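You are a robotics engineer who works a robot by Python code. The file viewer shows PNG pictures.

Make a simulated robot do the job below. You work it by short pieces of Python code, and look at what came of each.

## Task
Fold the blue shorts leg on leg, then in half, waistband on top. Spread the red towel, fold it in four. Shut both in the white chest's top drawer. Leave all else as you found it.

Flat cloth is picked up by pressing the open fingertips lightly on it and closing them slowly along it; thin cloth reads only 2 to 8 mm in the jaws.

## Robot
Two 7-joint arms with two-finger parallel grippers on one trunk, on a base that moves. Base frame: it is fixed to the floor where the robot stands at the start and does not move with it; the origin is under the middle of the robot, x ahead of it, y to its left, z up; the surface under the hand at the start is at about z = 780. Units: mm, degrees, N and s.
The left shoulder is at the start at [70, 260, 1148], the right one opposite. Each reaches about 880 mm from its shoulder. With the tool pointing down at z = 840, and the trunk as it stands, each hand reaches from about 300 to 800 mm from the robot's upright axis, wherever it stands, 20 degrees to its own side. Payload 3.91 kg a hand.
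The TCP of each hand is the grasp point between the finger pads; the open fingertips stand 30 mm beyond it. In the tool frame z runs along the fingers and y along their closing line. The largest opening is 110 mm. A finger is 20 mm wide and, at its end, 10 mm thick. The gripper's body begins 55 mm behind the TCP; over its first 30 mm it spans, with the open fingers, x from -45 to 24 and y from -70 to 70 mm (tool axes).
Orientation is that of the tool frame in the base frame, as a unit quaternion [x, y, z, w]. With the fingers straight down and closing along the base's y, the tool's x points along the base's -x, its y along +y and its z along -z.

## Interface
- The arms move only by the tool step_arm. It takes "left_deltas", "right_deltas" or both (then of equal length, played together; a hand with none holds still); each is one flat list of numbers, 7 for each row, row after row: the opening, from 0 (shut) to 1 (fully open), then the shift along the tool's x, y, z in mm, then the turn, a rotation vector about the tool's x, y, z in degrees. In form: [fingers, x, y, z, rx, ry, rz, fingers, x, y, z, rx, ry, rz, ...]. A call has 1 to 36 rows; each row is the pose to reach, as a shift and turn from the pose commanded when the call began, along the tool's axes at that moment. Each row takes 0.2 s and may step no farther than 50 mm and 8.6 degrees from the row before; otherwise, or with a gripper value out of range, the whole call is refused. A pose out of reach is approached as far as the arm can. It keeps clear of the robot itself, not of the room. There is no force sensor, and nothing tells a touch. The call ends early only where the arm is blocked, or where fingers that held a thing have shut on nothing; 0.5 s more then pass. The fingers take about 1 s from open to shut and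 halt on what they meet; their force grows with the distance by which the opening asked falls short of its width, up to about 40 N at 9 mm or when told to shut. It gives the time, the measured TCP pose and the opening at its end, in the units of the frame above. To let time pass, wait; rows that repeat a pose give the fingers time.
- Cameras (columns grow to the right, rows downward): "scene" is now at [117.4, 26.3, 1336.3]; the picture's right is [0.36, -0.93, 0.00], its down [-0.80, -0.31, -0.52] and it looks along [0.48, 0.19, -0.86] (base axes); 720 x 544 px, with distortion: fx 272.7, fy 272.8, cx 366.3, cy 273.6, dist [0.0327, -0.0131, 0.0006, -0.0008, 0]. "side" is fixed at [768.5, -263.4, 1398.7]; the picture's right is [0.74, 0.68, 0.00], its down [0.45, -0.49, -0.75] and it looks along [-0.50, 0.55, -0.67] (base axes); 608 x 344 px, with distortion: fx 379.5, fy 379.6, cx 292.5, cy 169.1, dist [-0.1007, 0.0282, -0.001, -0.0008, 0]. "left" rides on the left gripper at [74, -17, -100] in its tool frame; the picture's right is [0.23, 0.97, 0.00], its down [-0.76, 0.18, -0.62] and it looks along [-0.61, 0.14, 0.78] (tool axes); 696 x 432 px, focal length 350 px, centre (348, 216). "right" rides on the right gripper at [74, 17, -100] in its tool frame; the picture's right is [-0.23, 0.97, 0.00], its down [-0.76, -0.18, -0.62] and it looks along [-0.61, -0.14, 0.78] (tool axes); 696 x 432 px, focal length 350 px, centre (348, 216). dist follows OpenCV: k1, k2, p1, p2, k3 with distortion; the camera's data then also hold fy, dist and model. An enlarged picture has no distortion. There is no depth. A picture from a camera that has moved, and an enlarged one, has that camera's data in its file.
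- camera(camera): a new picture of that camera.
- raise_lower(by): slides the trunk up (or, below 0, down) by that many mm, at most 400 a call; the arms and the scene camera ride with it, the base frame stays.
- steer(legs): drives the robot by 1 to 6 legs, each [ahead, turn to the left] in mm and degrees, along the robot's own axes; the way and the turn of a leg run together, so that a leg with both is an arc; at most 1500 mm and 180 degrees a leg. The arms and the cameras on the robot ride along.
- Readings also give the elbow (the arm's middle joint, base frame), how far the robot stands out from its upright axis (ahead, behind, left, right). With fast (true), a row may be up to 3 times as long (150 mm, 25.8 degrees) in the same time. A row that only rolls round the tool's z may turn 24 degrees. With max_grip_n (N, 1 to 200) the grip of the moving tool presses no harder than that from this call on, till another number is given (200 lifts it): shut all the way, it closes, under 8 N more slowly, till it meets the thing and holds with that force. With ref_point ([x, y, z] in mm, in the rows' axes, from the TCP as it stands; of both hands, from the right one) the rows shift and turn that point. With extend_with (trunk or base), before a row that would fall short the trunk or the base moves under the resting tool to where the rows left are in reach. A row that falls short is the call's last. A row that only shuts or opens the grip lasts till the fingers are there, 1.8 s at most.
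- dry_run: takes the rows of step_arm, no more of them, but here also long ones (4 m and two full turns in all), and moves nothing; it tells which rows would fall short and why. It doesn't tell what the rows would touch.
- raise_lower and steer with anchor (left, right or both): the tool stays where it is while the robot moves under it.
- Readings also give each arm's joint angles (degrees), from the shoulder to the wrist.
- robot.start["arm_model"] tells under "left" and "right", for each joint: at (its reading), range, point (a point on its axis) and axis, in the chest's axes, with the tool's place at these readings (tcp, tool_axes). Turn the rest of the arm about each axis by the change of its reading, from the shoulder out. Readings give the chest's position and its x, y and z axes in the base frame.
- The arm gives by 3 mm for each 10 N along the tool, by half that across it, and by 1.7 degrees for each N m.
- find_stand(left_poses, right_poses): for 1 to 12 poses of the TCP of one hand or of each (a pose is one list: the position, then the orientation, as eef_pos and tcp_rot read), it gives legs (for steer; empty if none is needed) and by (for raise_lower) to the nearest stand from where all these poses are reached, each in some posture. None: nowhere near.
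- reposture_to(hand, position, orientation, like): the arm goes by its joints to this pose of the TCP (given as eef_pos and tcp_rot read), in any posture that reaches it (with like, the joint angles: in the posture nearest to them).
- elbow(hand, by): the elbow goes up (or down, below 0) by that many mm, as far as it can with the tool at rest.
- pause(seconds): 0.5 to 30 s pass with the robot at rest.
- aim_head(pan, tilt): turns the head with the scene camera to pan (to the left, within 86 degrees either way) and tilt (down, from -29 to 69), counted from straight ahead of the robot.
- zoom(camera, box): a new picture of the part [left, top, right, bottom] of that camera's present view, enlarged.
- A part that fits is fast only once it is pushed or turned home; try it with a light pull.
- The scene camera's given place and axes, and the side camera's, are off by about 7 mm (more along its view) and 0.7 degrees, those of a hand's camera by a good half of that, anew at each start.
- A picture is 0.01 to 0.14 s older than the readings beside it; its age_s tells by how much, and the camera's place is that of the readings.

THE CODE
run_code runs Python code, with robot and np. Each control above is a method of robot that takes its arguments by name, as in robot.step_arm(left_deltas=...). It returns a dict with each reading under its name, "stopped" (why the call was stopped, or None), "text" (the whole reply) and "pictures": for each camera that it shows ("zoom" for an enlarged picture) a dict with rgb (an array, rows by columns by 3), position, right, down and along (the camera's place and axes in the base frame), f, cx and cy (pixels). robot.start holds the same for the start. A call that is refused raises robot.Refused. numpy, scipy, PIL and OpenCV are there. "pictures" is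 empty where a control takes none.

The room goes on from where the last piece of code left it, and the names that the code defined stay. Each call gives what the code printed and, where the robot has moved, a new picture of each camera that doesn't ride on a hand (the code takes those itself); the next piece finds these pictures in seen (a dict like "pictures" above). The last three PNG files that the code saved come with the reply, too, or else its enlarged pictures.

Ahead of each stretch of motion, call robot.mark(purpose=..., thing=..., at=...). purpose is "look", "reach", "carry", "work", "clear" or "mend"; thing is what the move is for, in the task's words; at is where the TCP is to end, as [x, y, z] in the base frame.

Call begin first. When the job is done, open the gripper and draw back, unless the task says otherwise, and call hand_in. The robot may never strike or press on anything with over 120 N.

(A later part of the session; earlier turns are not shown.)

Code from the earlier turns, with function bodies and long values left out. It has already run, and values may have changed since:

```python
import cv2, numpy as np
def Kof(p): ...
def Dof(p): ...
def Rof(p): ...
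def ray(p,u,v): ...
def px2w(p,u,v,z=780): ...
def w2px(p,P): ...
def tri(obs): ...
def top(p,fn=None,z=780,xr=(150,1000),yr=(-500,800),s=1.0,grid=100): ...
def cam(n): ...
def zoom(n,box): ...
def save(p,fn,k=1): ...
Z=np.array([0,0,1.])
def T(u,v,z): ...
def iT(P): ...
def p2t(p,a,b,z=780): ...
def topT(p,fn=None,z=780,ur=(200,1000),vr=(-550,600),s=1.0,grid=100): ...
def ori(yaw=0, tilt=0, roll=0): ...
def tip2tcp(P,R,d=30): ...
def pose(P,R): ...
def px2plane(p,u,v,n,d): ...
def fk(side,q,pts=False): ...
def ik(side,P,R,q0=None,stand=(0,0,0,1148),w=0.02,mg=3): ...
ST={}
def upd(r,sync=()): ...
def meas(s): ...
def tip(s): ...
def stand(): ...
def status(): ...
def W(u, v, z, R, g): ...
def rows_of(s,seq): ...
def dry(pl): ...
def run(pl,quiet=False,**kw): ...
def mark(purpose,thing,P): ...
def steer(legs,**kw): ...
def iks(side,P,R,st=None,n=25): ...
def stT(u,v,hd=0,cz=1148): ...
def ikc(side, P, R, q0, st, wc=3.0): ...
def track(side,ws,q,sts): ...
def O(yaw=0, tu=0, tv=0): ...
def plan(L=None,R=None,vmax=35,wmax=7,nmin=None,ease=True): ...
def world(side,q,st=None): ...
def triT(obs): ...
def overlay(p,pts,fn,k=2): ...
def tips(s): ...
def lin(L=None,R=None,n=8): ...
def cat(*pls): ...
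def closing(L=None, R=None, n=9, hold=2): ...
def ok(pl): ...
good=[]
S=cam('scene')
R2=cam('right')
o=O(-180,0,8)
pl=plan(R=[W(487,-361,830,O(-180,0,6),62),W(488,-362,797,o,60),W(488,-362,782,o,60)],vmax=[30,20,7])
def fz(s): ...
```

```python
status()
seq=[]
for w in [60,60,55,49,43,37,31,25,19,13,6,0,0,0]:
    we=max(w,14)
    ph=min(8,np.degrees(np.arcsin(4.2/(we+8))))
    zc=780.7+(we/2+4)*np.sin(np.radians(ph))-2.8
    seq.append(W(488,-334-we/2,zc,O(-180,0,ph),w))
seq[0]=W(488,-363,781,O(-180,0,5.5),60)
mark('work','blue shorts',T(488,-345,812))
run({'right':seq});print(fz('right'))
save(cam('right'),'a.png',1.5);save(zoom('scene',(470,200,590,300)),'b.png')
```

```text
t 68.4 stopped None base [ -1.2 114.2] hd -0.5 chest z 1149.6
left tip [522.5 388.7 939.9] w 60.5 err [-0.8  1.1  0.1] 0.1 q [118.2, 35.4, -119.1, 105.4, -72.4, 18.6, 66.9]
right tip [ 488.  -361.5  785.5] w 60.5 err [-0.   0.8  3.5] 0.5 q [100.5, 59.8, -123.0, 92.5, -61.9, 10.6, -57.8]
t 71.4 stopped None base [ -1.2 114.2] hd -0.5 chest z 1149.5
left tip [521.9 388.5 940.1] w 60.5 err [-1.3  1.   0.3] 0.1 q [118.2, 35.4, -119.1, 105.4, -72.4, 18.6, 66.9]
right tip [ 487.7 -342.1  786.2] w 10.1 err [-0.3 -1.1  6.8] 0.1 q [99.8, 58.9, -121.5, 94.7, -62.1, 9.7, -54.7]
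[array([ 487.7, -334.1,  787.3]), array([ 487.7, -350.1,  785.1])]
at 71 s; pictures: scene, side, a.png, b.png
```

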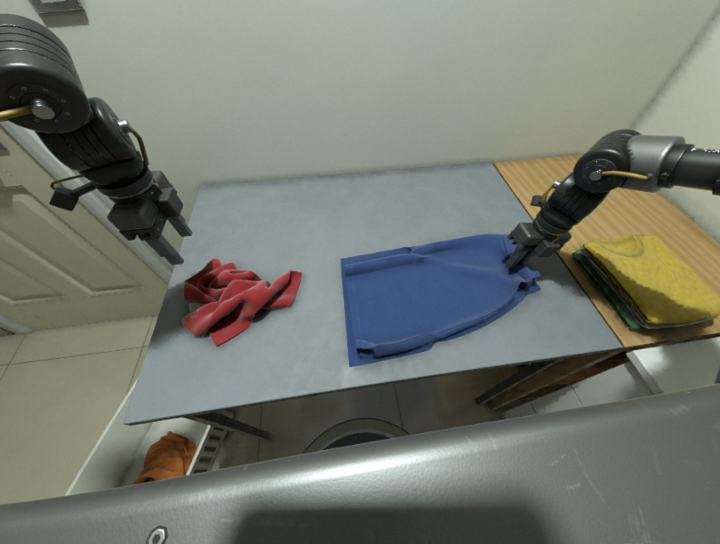

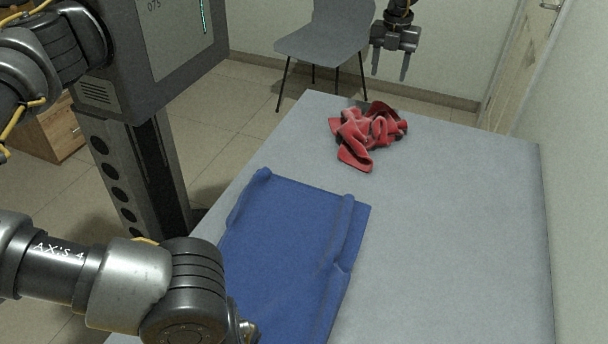

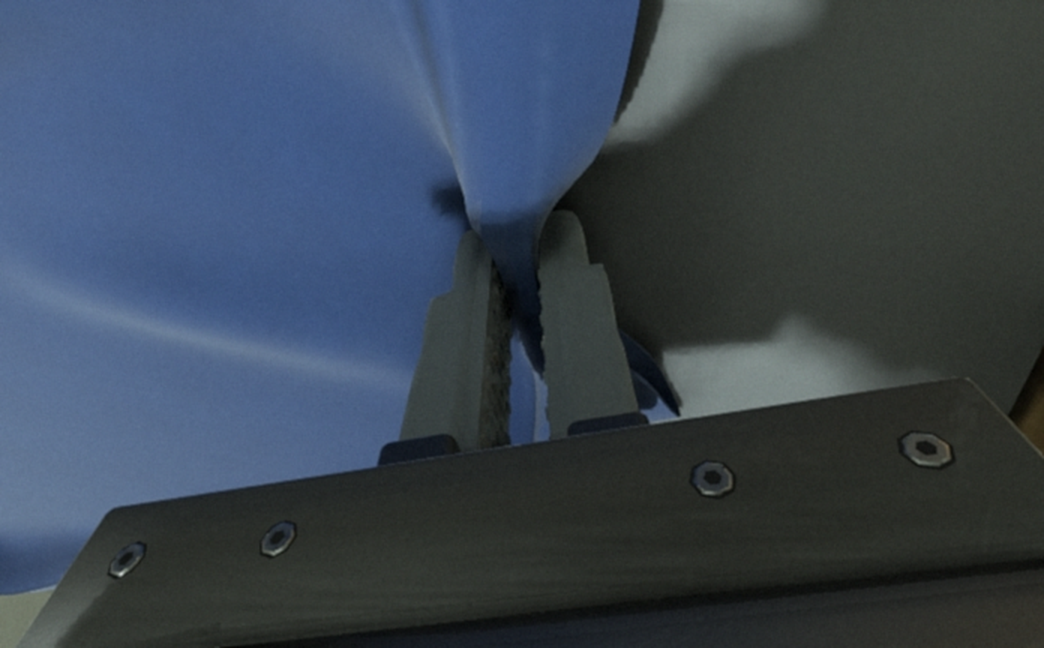

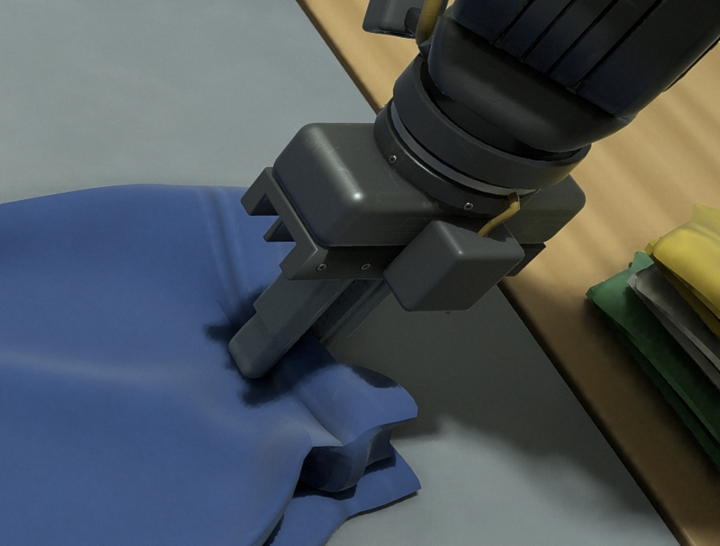

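```python
mark('work','blue shorts',T(486,-360,910))
pl=plan(R=[W(488,-342,810,O(-180,0,7),0),W(486,-355,880,O(-180,0,4),0)],vmax=[15,25]);dry(pl);run(pl)
save(cam('right'),'a.png',1.5);save(zoom('scene',(420,160,620,330)),'b.png',1.5)
```

```text
dry 7 every row is in reach
t 73.2 stopped None base [ -1.2 114.2] hd -0.5 chest z 1150.5
left tip [523.2 387.9 939.8] w 60.5 err [0.  0.3 0. ] 0.1 q [118.1, 35.4, -119.1, 105.4, -72.3, 18.5, 66.9]
right tip [ 485.9 -355.   880.4] w 7.3 err [-0.  -0.1  0.4] 0.2 q [113.0, 59.7, -120.7, 98.9, -75.4, 13.0, -52.8]
at 74 s; pictures: scene, side, a.png, b.png
```

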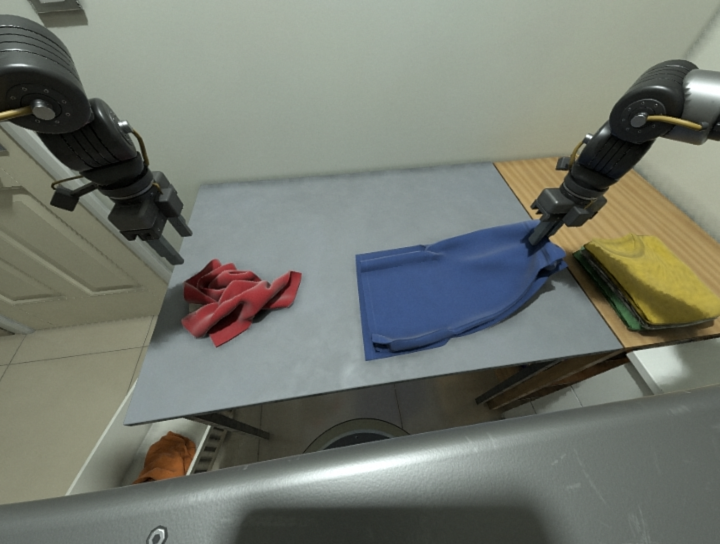

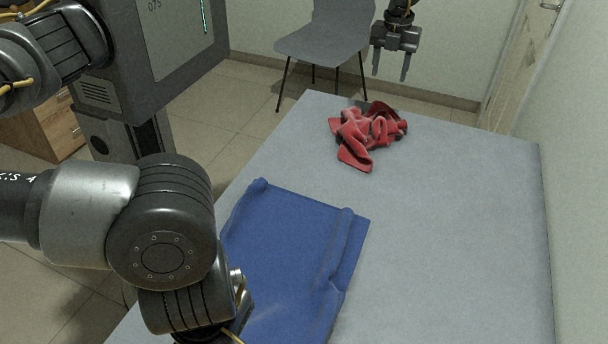

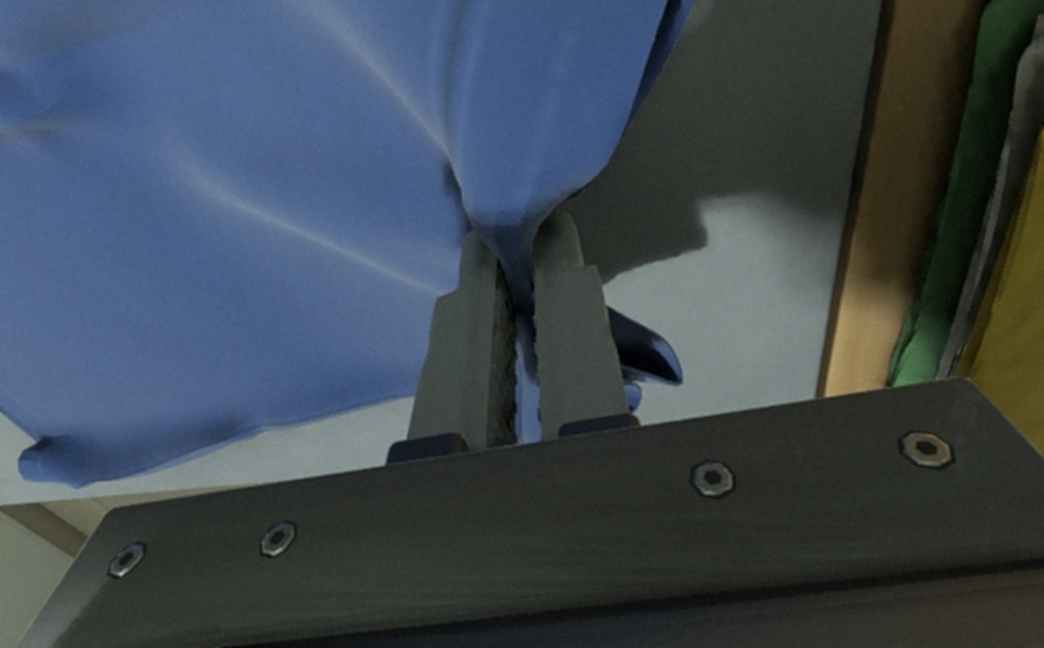

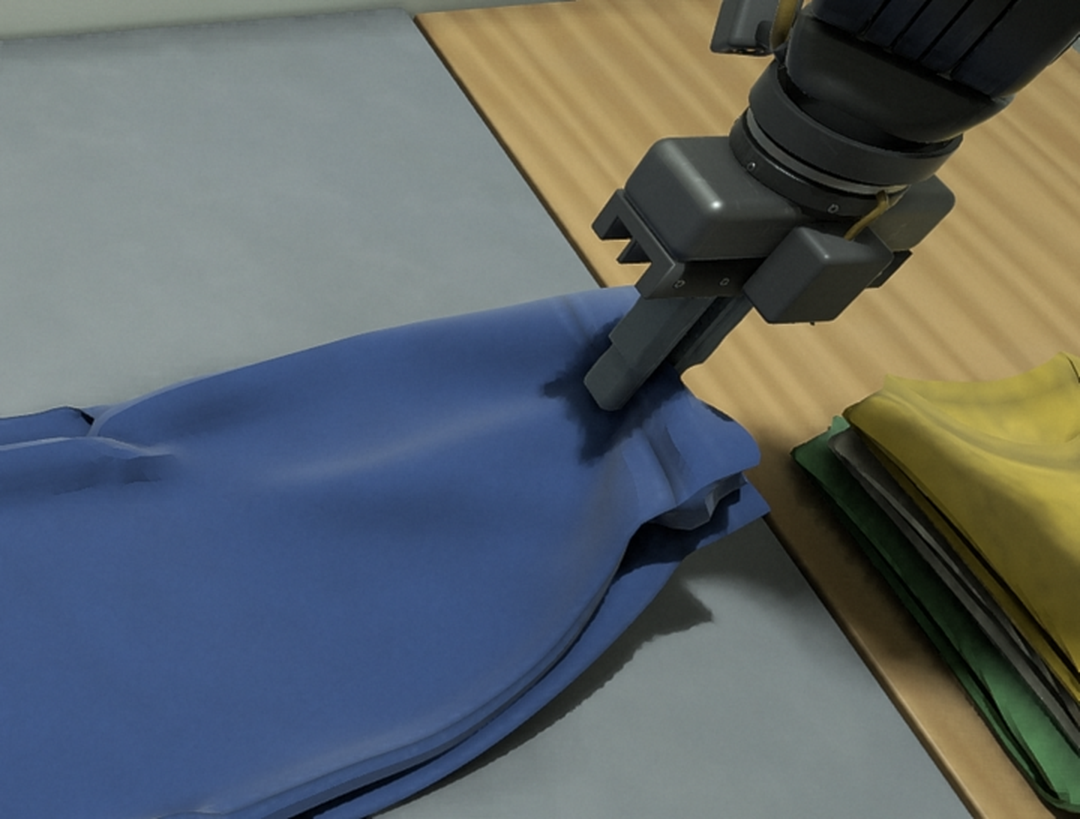

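```python
pl=plan(R=[W(480,-395,935,O(-180,0,-3),0),W(476,-425,995,O(-180,0,-12),0)],vmax=22);r=dry(pl)
if 'every row' in r['text']:
    mark('work','blue shorts',T(476,-419,1024));run(pl)
    S=cam('scene');topT(S,'a.png',z=785,ur=(220,700),vr=(-550,150),s=1.6,grid=50);save(zoom('scene',(380,120,640,370)),'b.png',1.5)
```

```text
dry 8 every row is in reach
t 75.6 stopped None base [ -1.2 114.2] hd -0.5 chest z 1148.6
left tip [523.5 387.8 939.6] w 60.5 err [ 0.3  0.2 -0.2] 0.0 q [118.3, 35.4, -119.1, 105.4, -72.4, 18.7, 66.9]
right tip [ 476.5 -424.6  995.1] w 7.3 err [0.5 0.3 0.2] 0.1 q [138.6, 51.5, -142.1, 98.8, -82.6, 16.2, -55.6]
at 76 s; pictures: scene, side, a.png, b.png
```

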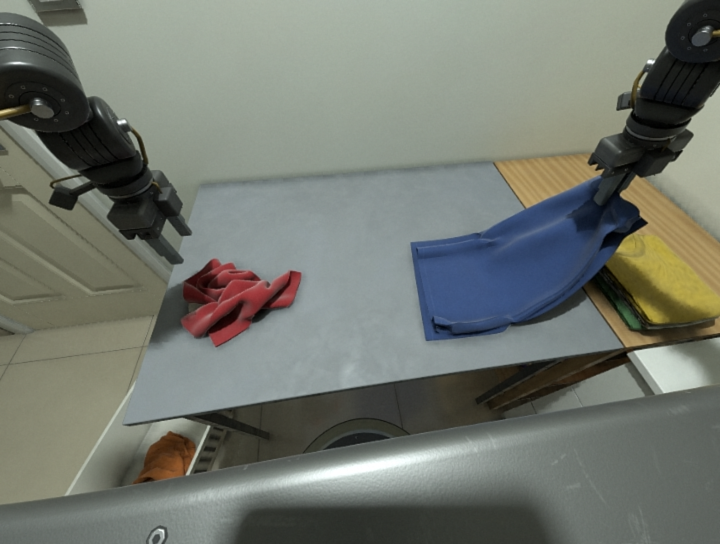

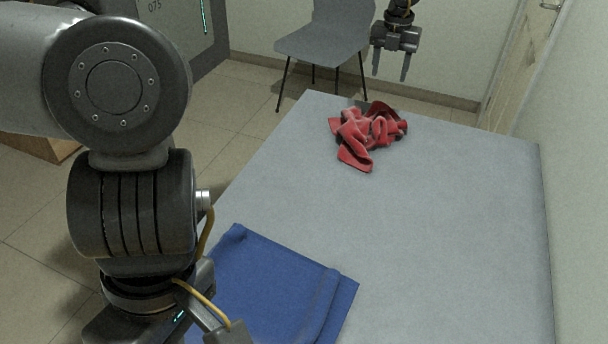

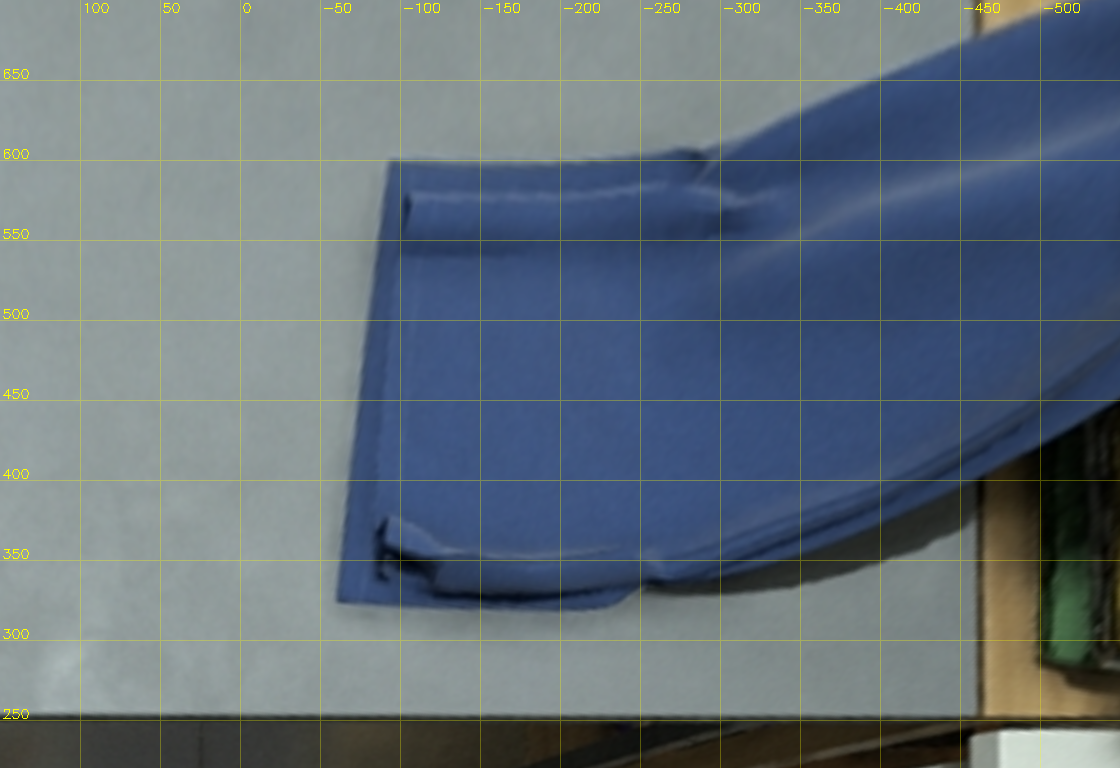

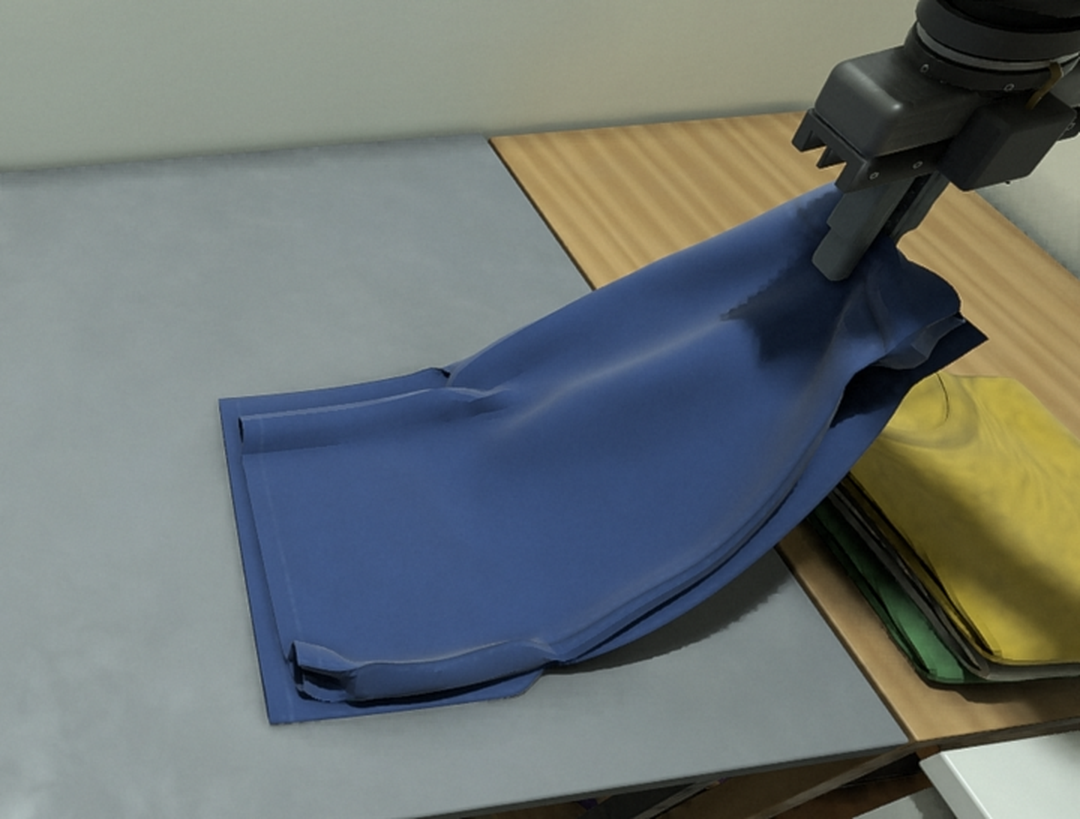

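```python
for tf,tu in((-50,0),(-45,0),(-50,10),(-40,0),(-45,10),(-35,0)):
    pl=plan(R=[W(490,-335,975,O(-182,tu*.4,-22),0),W(500,-248,925,O(-184,tu*.7,tf*.68),0),W(506,-190,868,O(-185,tu,tf*.88),0),W(508,-158,830,O(-185,tu,tf),0)],vmax=25);o,t=ok(pl);print(tf,tu,o,t[:170])
    if o: break
if not o: print(t)
```

```text
-50 0 True every row is in reach
at 76 s; pictures: scene, side
```

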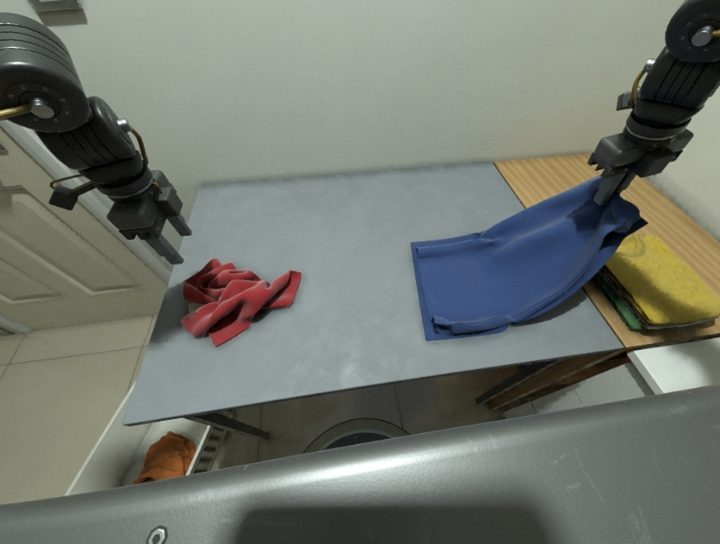

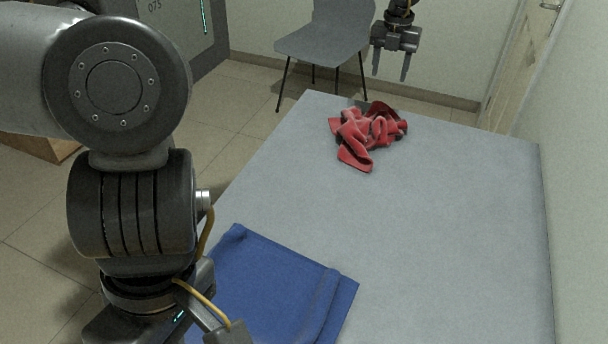

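```python
mark('work','blue shorts',T(508,-135,850));run(pl)
zc=zoom('scene',(380,190,580,350));save(zc,'a.png',1.5);save(cam('right'),'b.png',1.5);save(zoom('side',(170,170,400,344)),'c.png',1.5)
```

```text
t 79.3 stopped None base [ -1.2 114.2] hd -0.5 chest z 1149.9
left tip [523.4 388.2 939.5] w 60.5 err [ 0.2  0.7 -0.3] 0.1 q [118.2, 35.4, -119.1, 105.4, -72.3, 18.6, 66.9]
right tip [ 507.8 -157.1  830.3] w 6.6 err [-0.2  1.   0.2] 0.2 q [102.7, -11.6, -146.7, 89.2, -82.6, 16.9, 2.0]
at 80 s; pictures: scene, side, a.png, b.png, c.png
```

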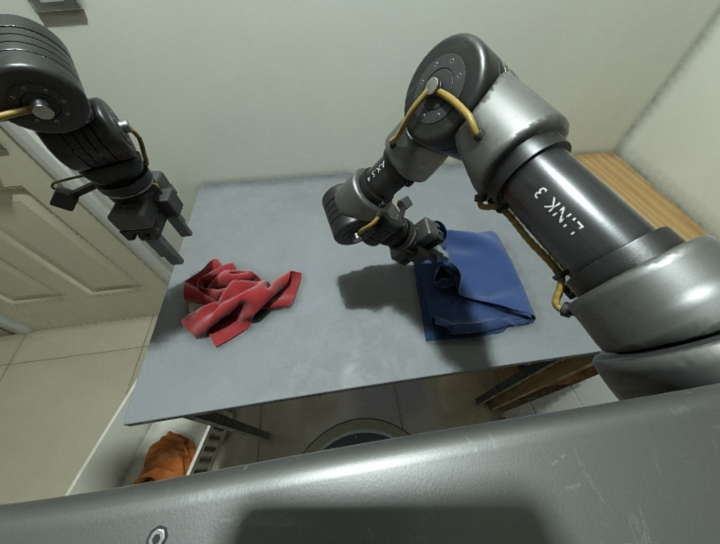

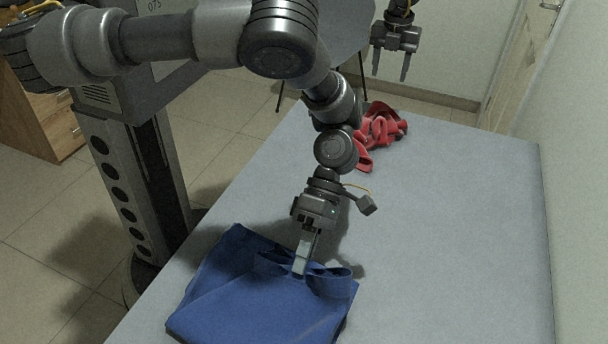

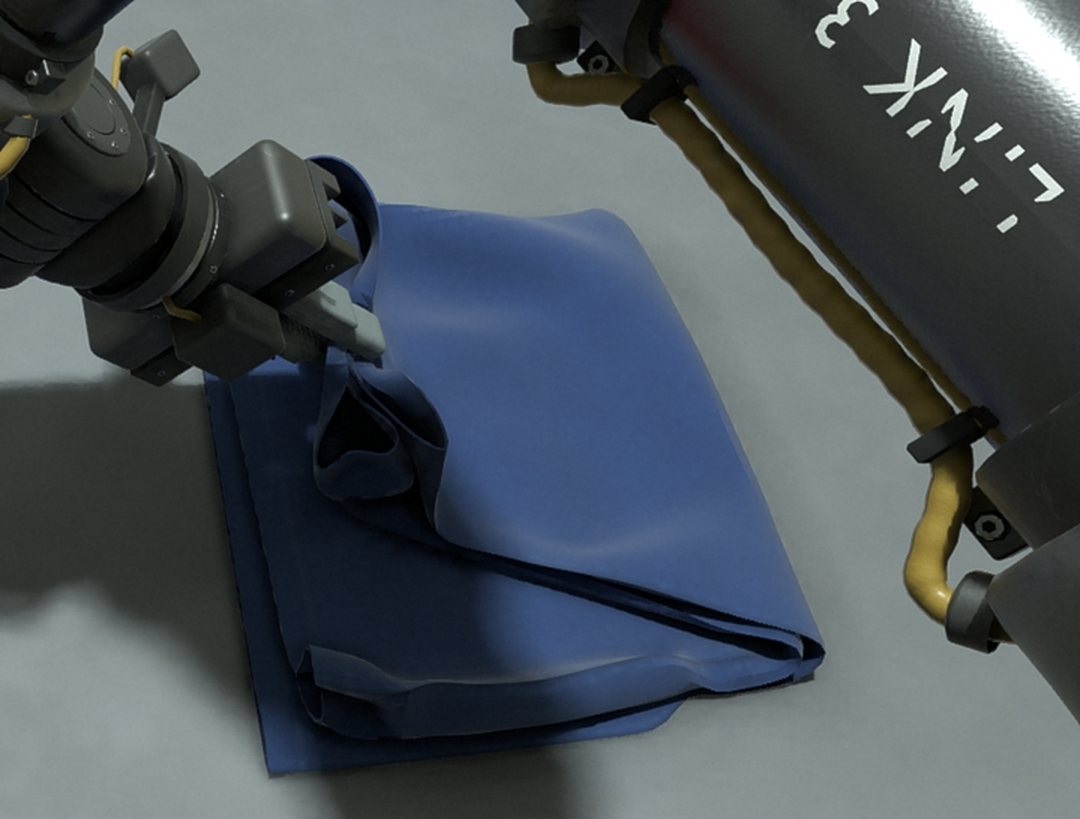

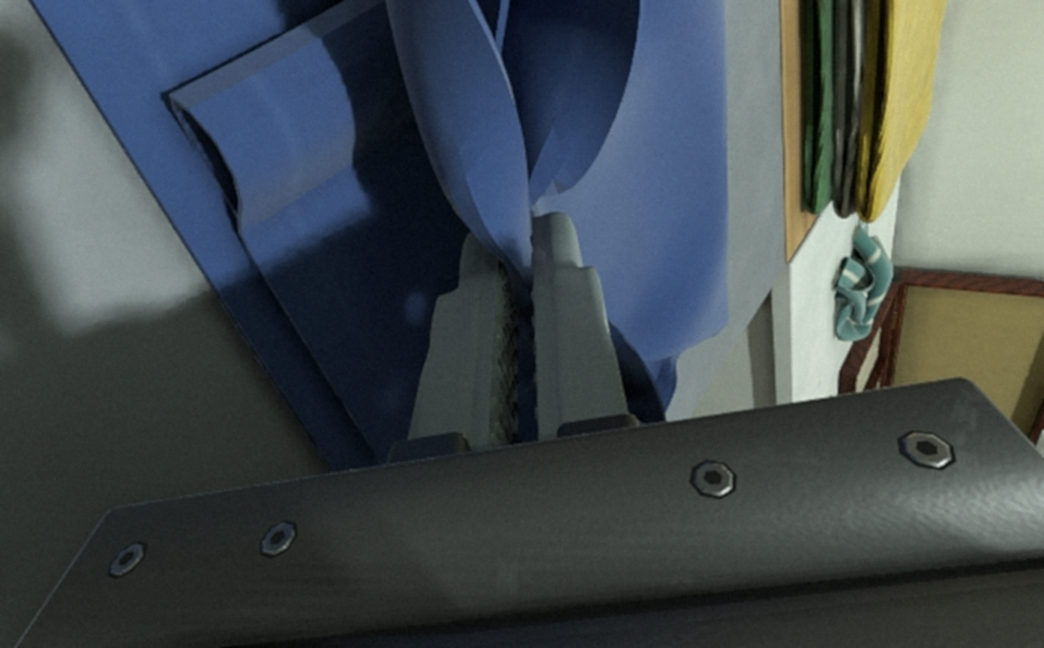

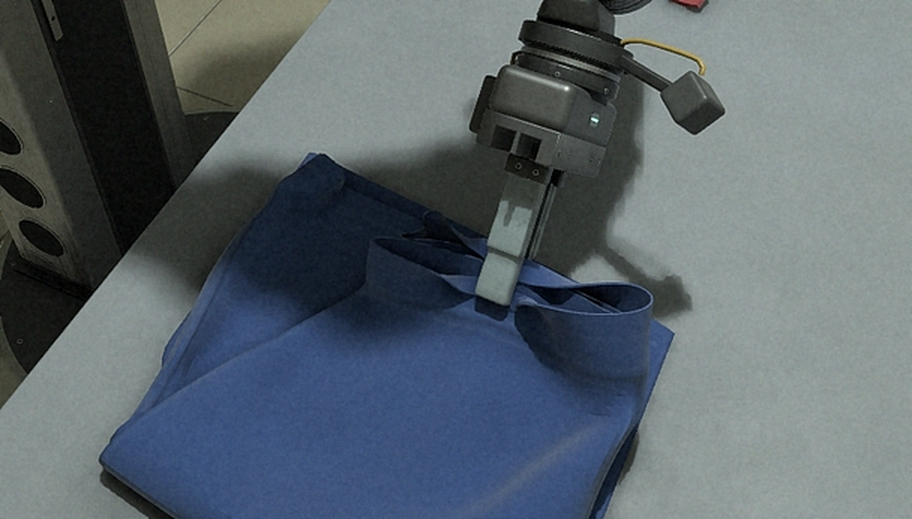

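```python
print('fold near',p2t(zc,822/1.5,665/1.5,795),'fold far',p2t(zc,610/1.5,212/1.5,810),'hem near',p2t(zc,268/1.5,777/1.5,782))
pl=plan(R=[W(510,-130,816,O(-185,0,-50),0)],vmax=10);o,t=ok(pl);print(t)
if o:
    mark('work','blue shorts',T(510,-107,835));run(pl)
    pl=plan(R=[W(510,-120,822,O(-185,0,-48),30),W(512,-85,826,O(-185,0,-44),32),W(515,-50,850,O(-185,0,-35),40)],vmax=18,nmin=[3,1,1]);o,t=ok(pl);print(t)
    zc=zoom('scene',(380,190,580,350));save(zc,'a.png',1.5)
    print('fold near',p2t(zc,822/1.5,665/1.5,795))
```

```text
fold near [ 331.9 -304.9  795. ] fold far [ 584.2 -311.7  810. ] hem near [322.5 -61.  782. ]
every row is in reach
t 81.3 stopped None base [ -1.2 114.2] hd -0.5 chest z 1149.9
left tip [523.3 388.2 939.5] w 60.5 err [ 0.1  0.6 -0.3] 0.1 q [118.1, 35.4, -119.1, 105.4, -72.3, 18.6, 66.9]
right tip [ 510.  -129.3  816. ] w 7.0 err [-0.   0.7  0. ] 0.1 q [100.0, -15.4, -146.8, 83.5, -83.5, 18.7, 0.7]
every row is in reach
fold near [ 331.9 -304.9  795. ]
at 81 s; pictures: scene, side, a.png
```

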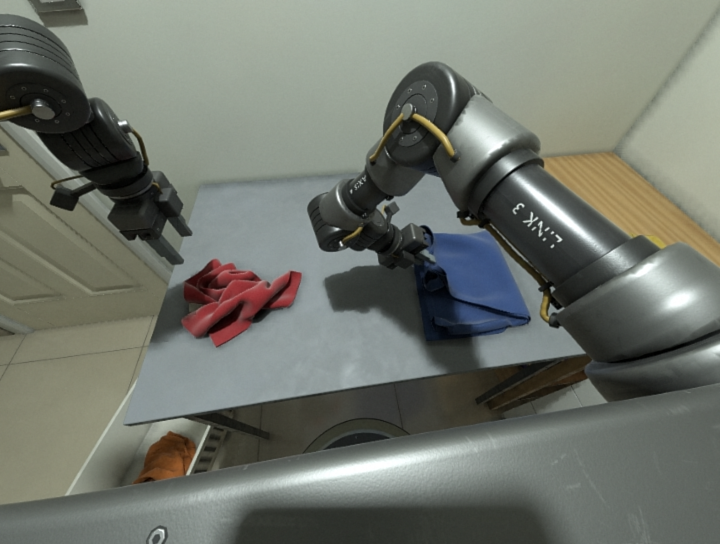

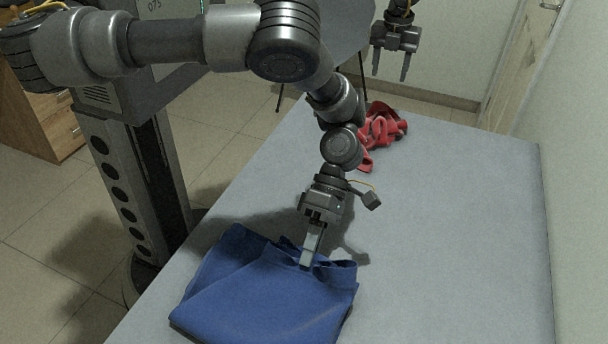

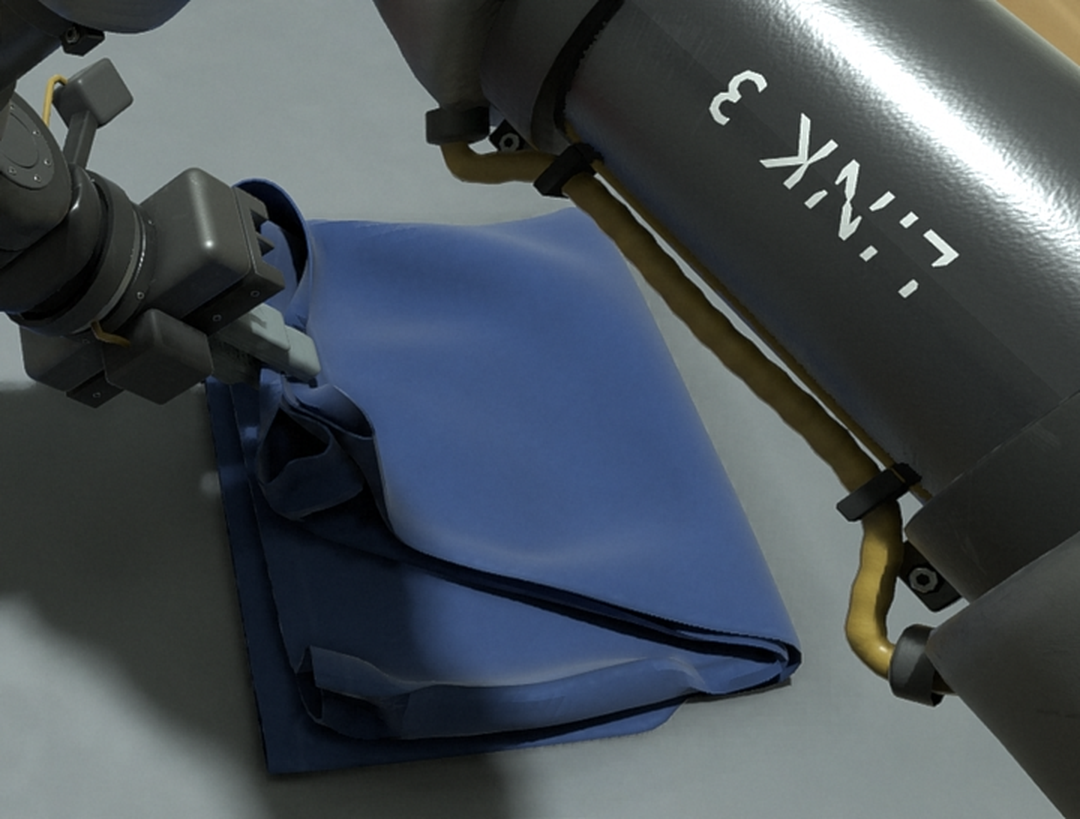

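```python
pl=plan(R=[W(510,-120,822,O(-185,0,-48),30),W(512,-85,826,O(-185,0,-44),32),W(515,-45,850,O(-185,0,-33),40),W(515,0,900,O(-185,0,-12),56)],vmax=[18,18,22,30],nmin=[3,1,1,1]);o,t=ok(pl);print(t)
if o:
    mark('clear','blue shorts',T(515,6,930));run(pl)
    zc=zoom('scene',(380,190,580,350));save(zc,'a.png',1.5);zs=zoom('side',(160,170,400,344));save(zs,'b.png',1.5);topT(zc,'c.png',z=795,ur=(270,680),vr=(-400,0),s=2.5,grid=50)
```

```text
every row is in reach
t 84.2 stopped None base [ -1.2 114.2] hd -0.5 chest z 1149.9
left tip [523.4 388.3 939.4] w 60.5 err [ 0.2  0.8 -0.4] 0.1 q [118.1, 35.4, -119.1, 105.4, -72.3, 18.6, 66.9]
right tip [515.4   1.2 900.6] w 57.0 err [0.5 1.1 0.7] 0.4 q [114.1, 1.4, -121.0, 94.9, -70.6, 21.8, 2.7]
at 84 s; pictures: scene, side, a.png, b.png, c.png
```

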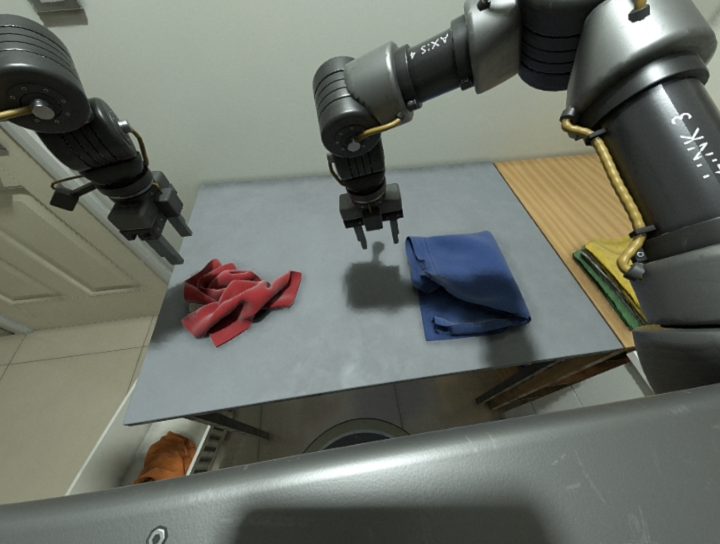

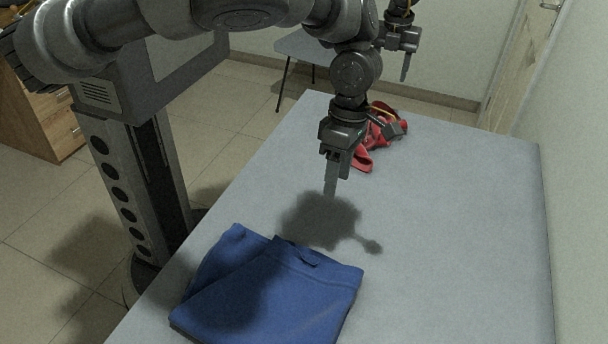

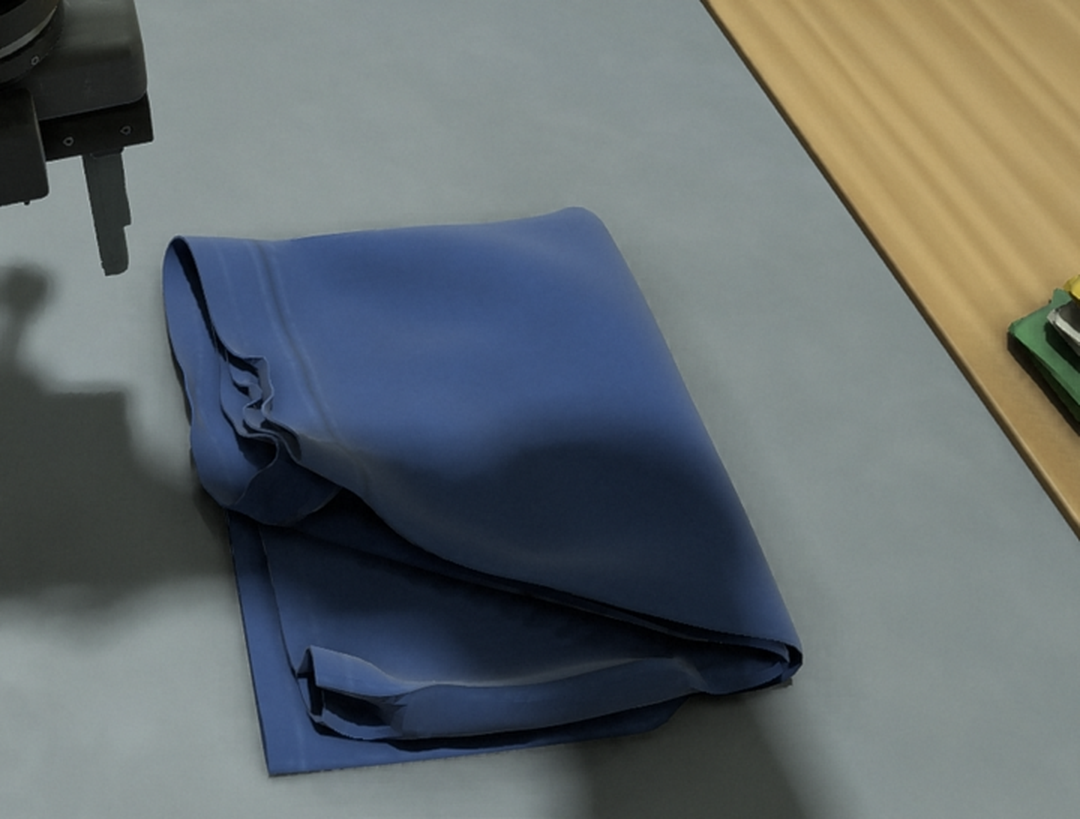

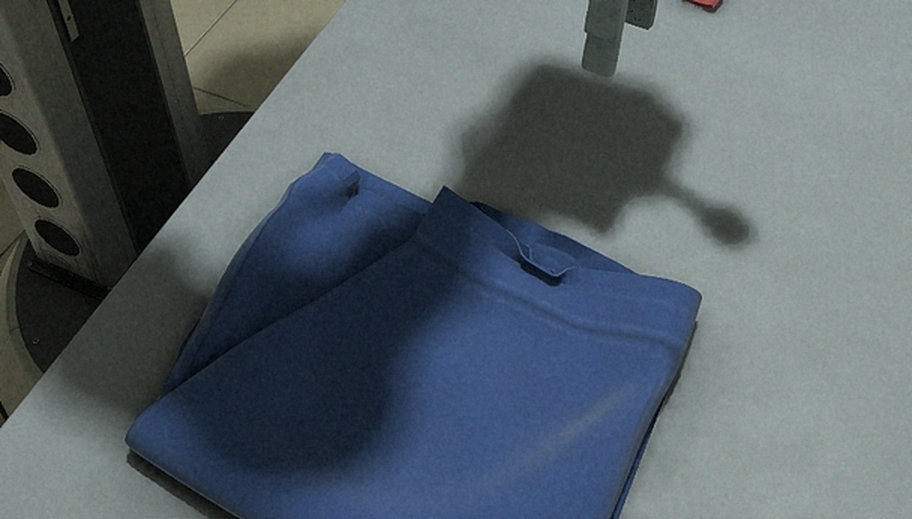

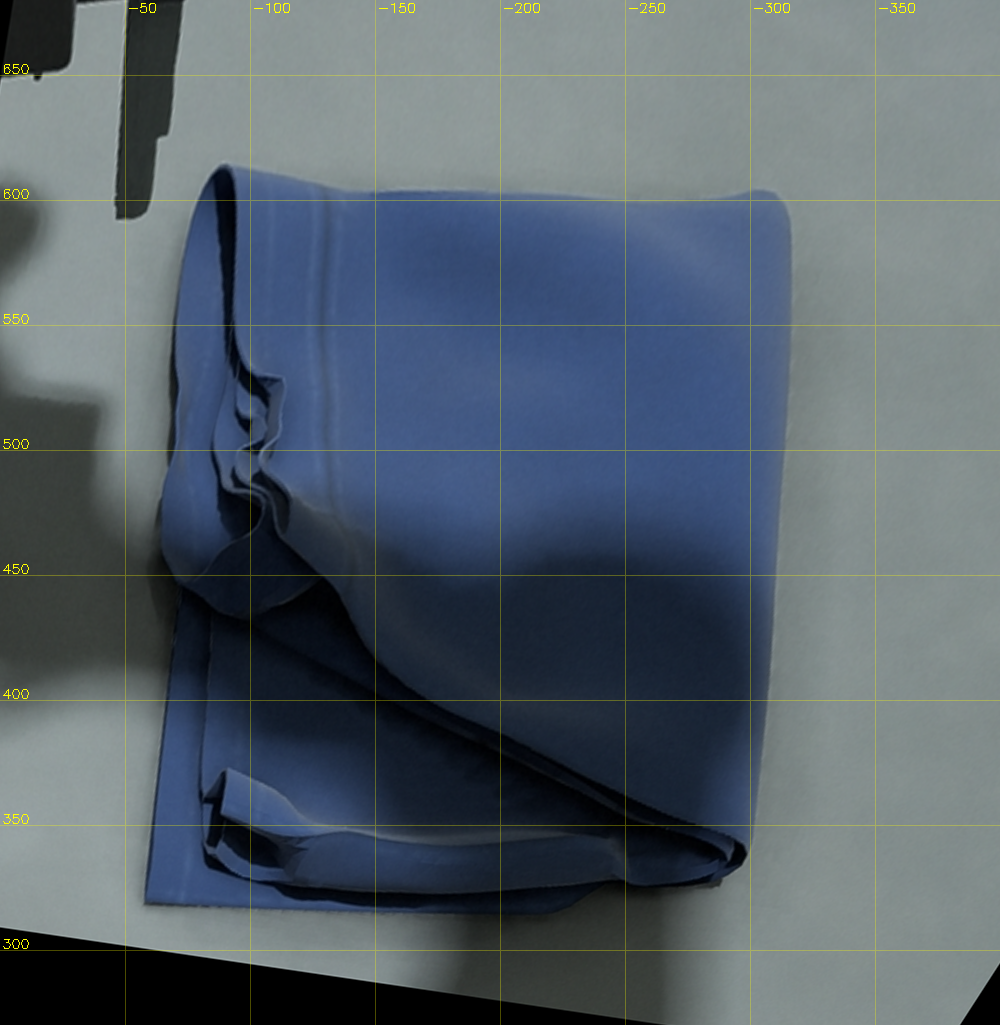

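```python
zt=zoom('scene',(170,245,315,355));save(zt,'a.png',1.7);zt2=zoom('side',(315,90,425,180));save(zt2,'b.png',2);L2=cam('left');save(L2,'c.png',1.7)
```

```text
at 84 s; pictures: a.png, b.png, c.png
```

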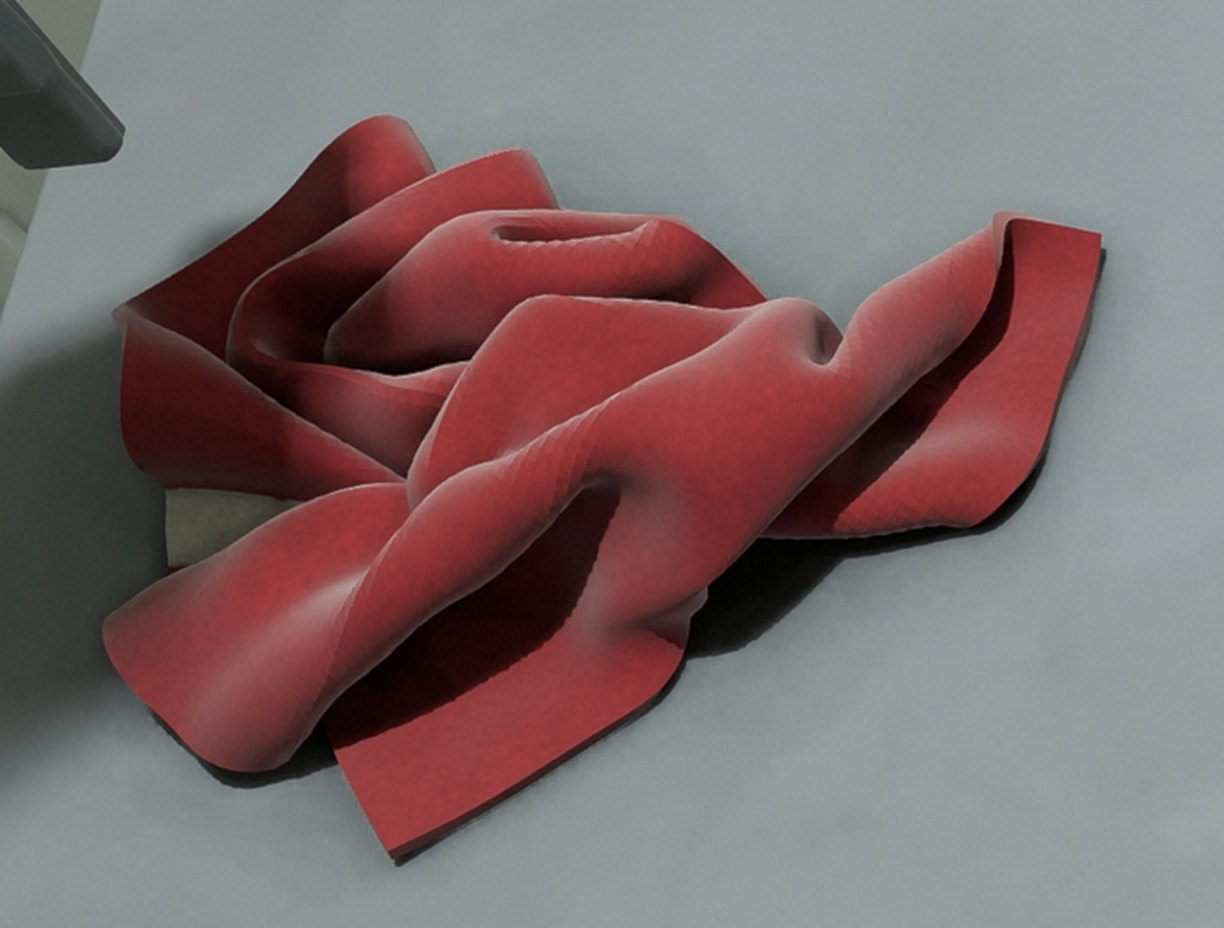

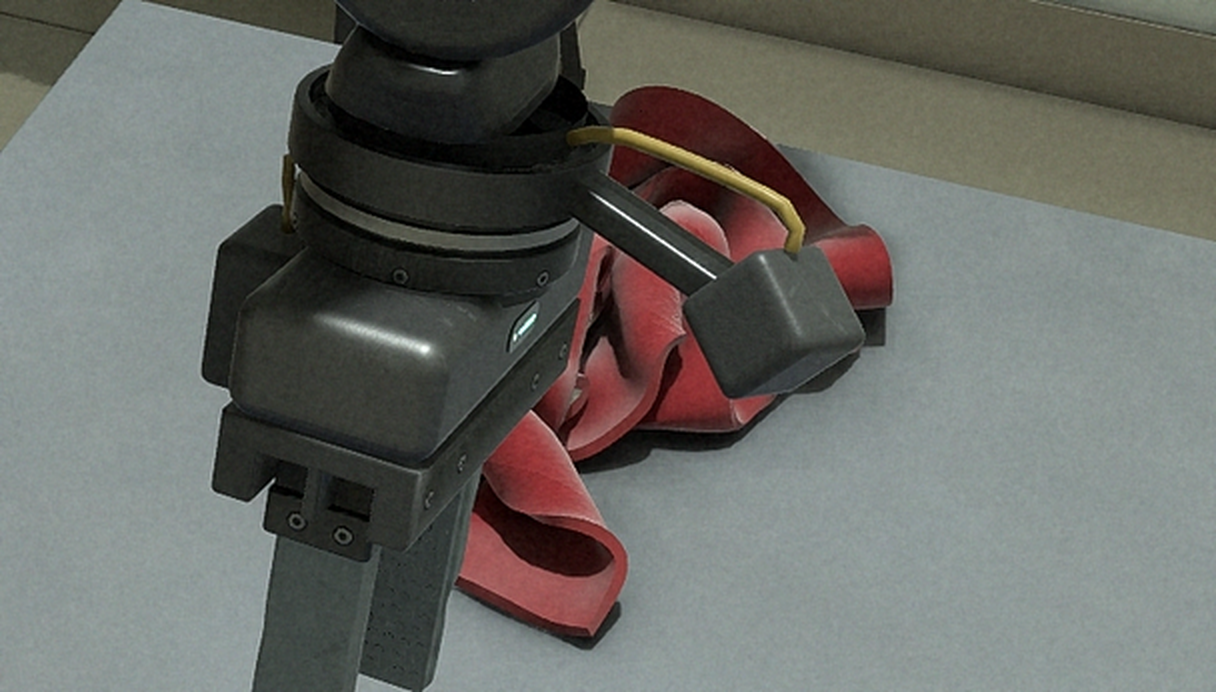

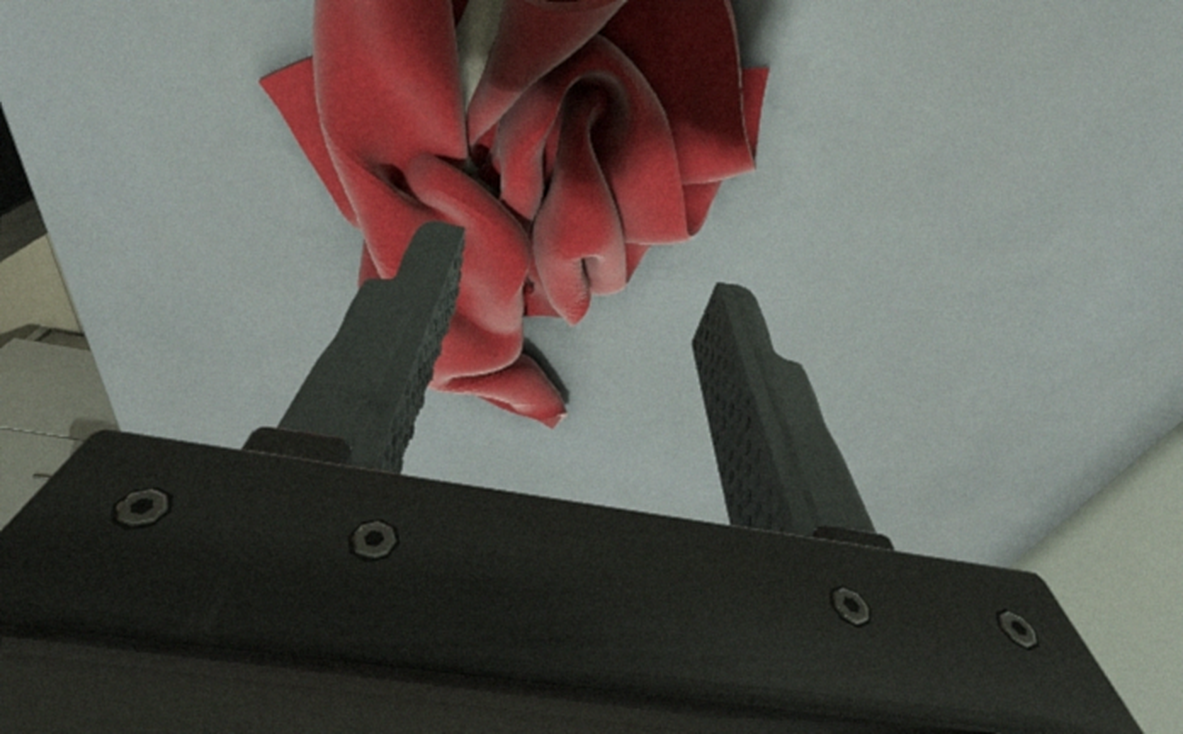

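```python
k=1.7
print('A',triT([(zt,393/k,853/k),(L2,259/k,81/k)]),p2t(L2,259/k,81/k,786),p2t(zt,393/k,853/k,786))
print('A long',p2t(L2,312/k,56/k,786),p2t(zt,333/k,745/k,786),'A short',p2t(L2,350/k,218/k,790),p2t(zt,655/k,693/k,790))
print('C',p2t(L2,769/k,69/k,786),p2t(L2,757/k,150/k,786),p2t(L2,742/k,68/k,786),'B',p2t(zt,1101/k,234/k,790),p2t(L2,555/k,428/k,790))
for hd in(0,12,20,28):
    w=W(398,370,783,O(-150,0,0),50);q,e,m=ikc('right',w[0],w[1],ST['right_joint angles'],stT(-1,114,hd));print(hd,q,round(e,1),round(m),fk('right',q,True)[2][[3,5]])
```

```text
A (array([376.5, 370.1, 789.6]), array([3.8, 3.8])) [377.6 366.1 786. ] [375.6 374.8 786. ]
A long [401.1 381.6 786. ] [407.2 394.6 786. ] A short [416.3 310.6 790. ] [407.9 313.1 790. ]
C [595.2 420.2 786. ] [603.8 386.2 786. ] [583.6 418.  786. ] B [536.8 198.2 790. ] [543.5 188.6 790. ]
0 [ 77.1 -22.  -89.9  71.4 -75.  -13.3 -30.1] 68.0 1 [[ 400.4  -89.8  -75.7]
 [ 399.3  163.8 -152. ]]
12 [ 81.5 -22.  -92.9  64.1 -83.   -7.4 -22.3] 16.5 1 [[ 405.   -89.8  -51.5]
 [ 440.5  145.2 -145. ]]
20 [  93.6  -18.1 -111.9   74.7  -68.5    9.2   -6.1] 0.1 5 [[ 420.6 -115.5   10.3]
 [ 462.5  103.9 -145. ]]
28 [  97.2   -9.2 -116.6   86.9  -62.6    8.6    4.4] 0.0 14 [[ 437.7 -172.7   32.6]
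 [ 472.5   38.6 -145. ]]
at 84 s; pictures: none, as the robot has not moved
```

```python
ZT=780.7
def pinch_seq(E,d,yaw,w0=50,th=4.0,out=6,press=2.3,step=6,phmax=8,extra=(0,0),wend=12):
    # E: point on the cloth's edge, d: unit vector into the cloth; outer finger on the table, inner finger stays put
    E=np.array(E,float);d=np.array(d,float);d/=np.linalg.norm(d);inner=E+d*(w0-out);seq=[]
    ws=[w0]+list(np.arange(w0-step,0,-step))+[0,0]
    for w in ws:
        we=max(w,wend);ph=min(phmax,np.degrees(np.arcsin(th/(we+8))))
        c=inner-d*we/2;zc=ZT+(we/2+4)*np.sin(np.radians(ph))-press
        seq.append(W(c[0],c[1],zc,O(yaw,ph*d[0]+extra[0],ph*d[1]+extra[1]),w))
    return seq
def above(w,h,g=None): return (w[0]+h*Z,w[1],w[2] if g is None else g/110)
mark('reach','red towel',T(400,360,870))
r=steer([[0,26]])
sq=pinch_seq((390.5,375.6),(0.55,-0.83),-147)
pl=plan(R=[above(sq[0],85),above(sq[0],45)],vmax=[35,20]);o,t=ok(pl);print(t)
if o: run(pl);R3=cam('right');save(R3,'a.png',1.5);topT(R3,'b.png',z=786,ur=(330,480),vr=(270,450),s=5,grid=25)
```

```text
t 86.1 stopped None base [ -0.1 109.3] hd 25.6 chest z 1149.9
left tip [350.  586.7 939.4] w 60.5 err [0. 0. 0.] 0.0 q [118.1, 35.4, -119.1, 105.4, -72.3, 18.5, 67.0]
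right tip [510.9 233.8 899.7] w 57.0 err [0. 0. 0.] 0.0 q [114.0, 1.5, -121.1, 95.1, -70.7, 21.6, 2.8]
every row is in reach
t 88.2 stopped None base [ -0.1 109.3] hd 25.6 chest z 1150.6
left tip [349.6 587.2 939.2] w 60.5 err [-0.4  0.6 -0.2] 0.2 q [118.0, 35.4, -119.1, 105.4, -72.3, 18.4, 67.0]
right tip [400.8 360.2 824.7] w 51.1 err [-0.3  0.5 -0.7] 0.4 q [104.1, -15.3, -118.2, 84.7, -63.6, 16.6, 2.6]
at 88 s; pictures: scene, side, a.png, b.png
```

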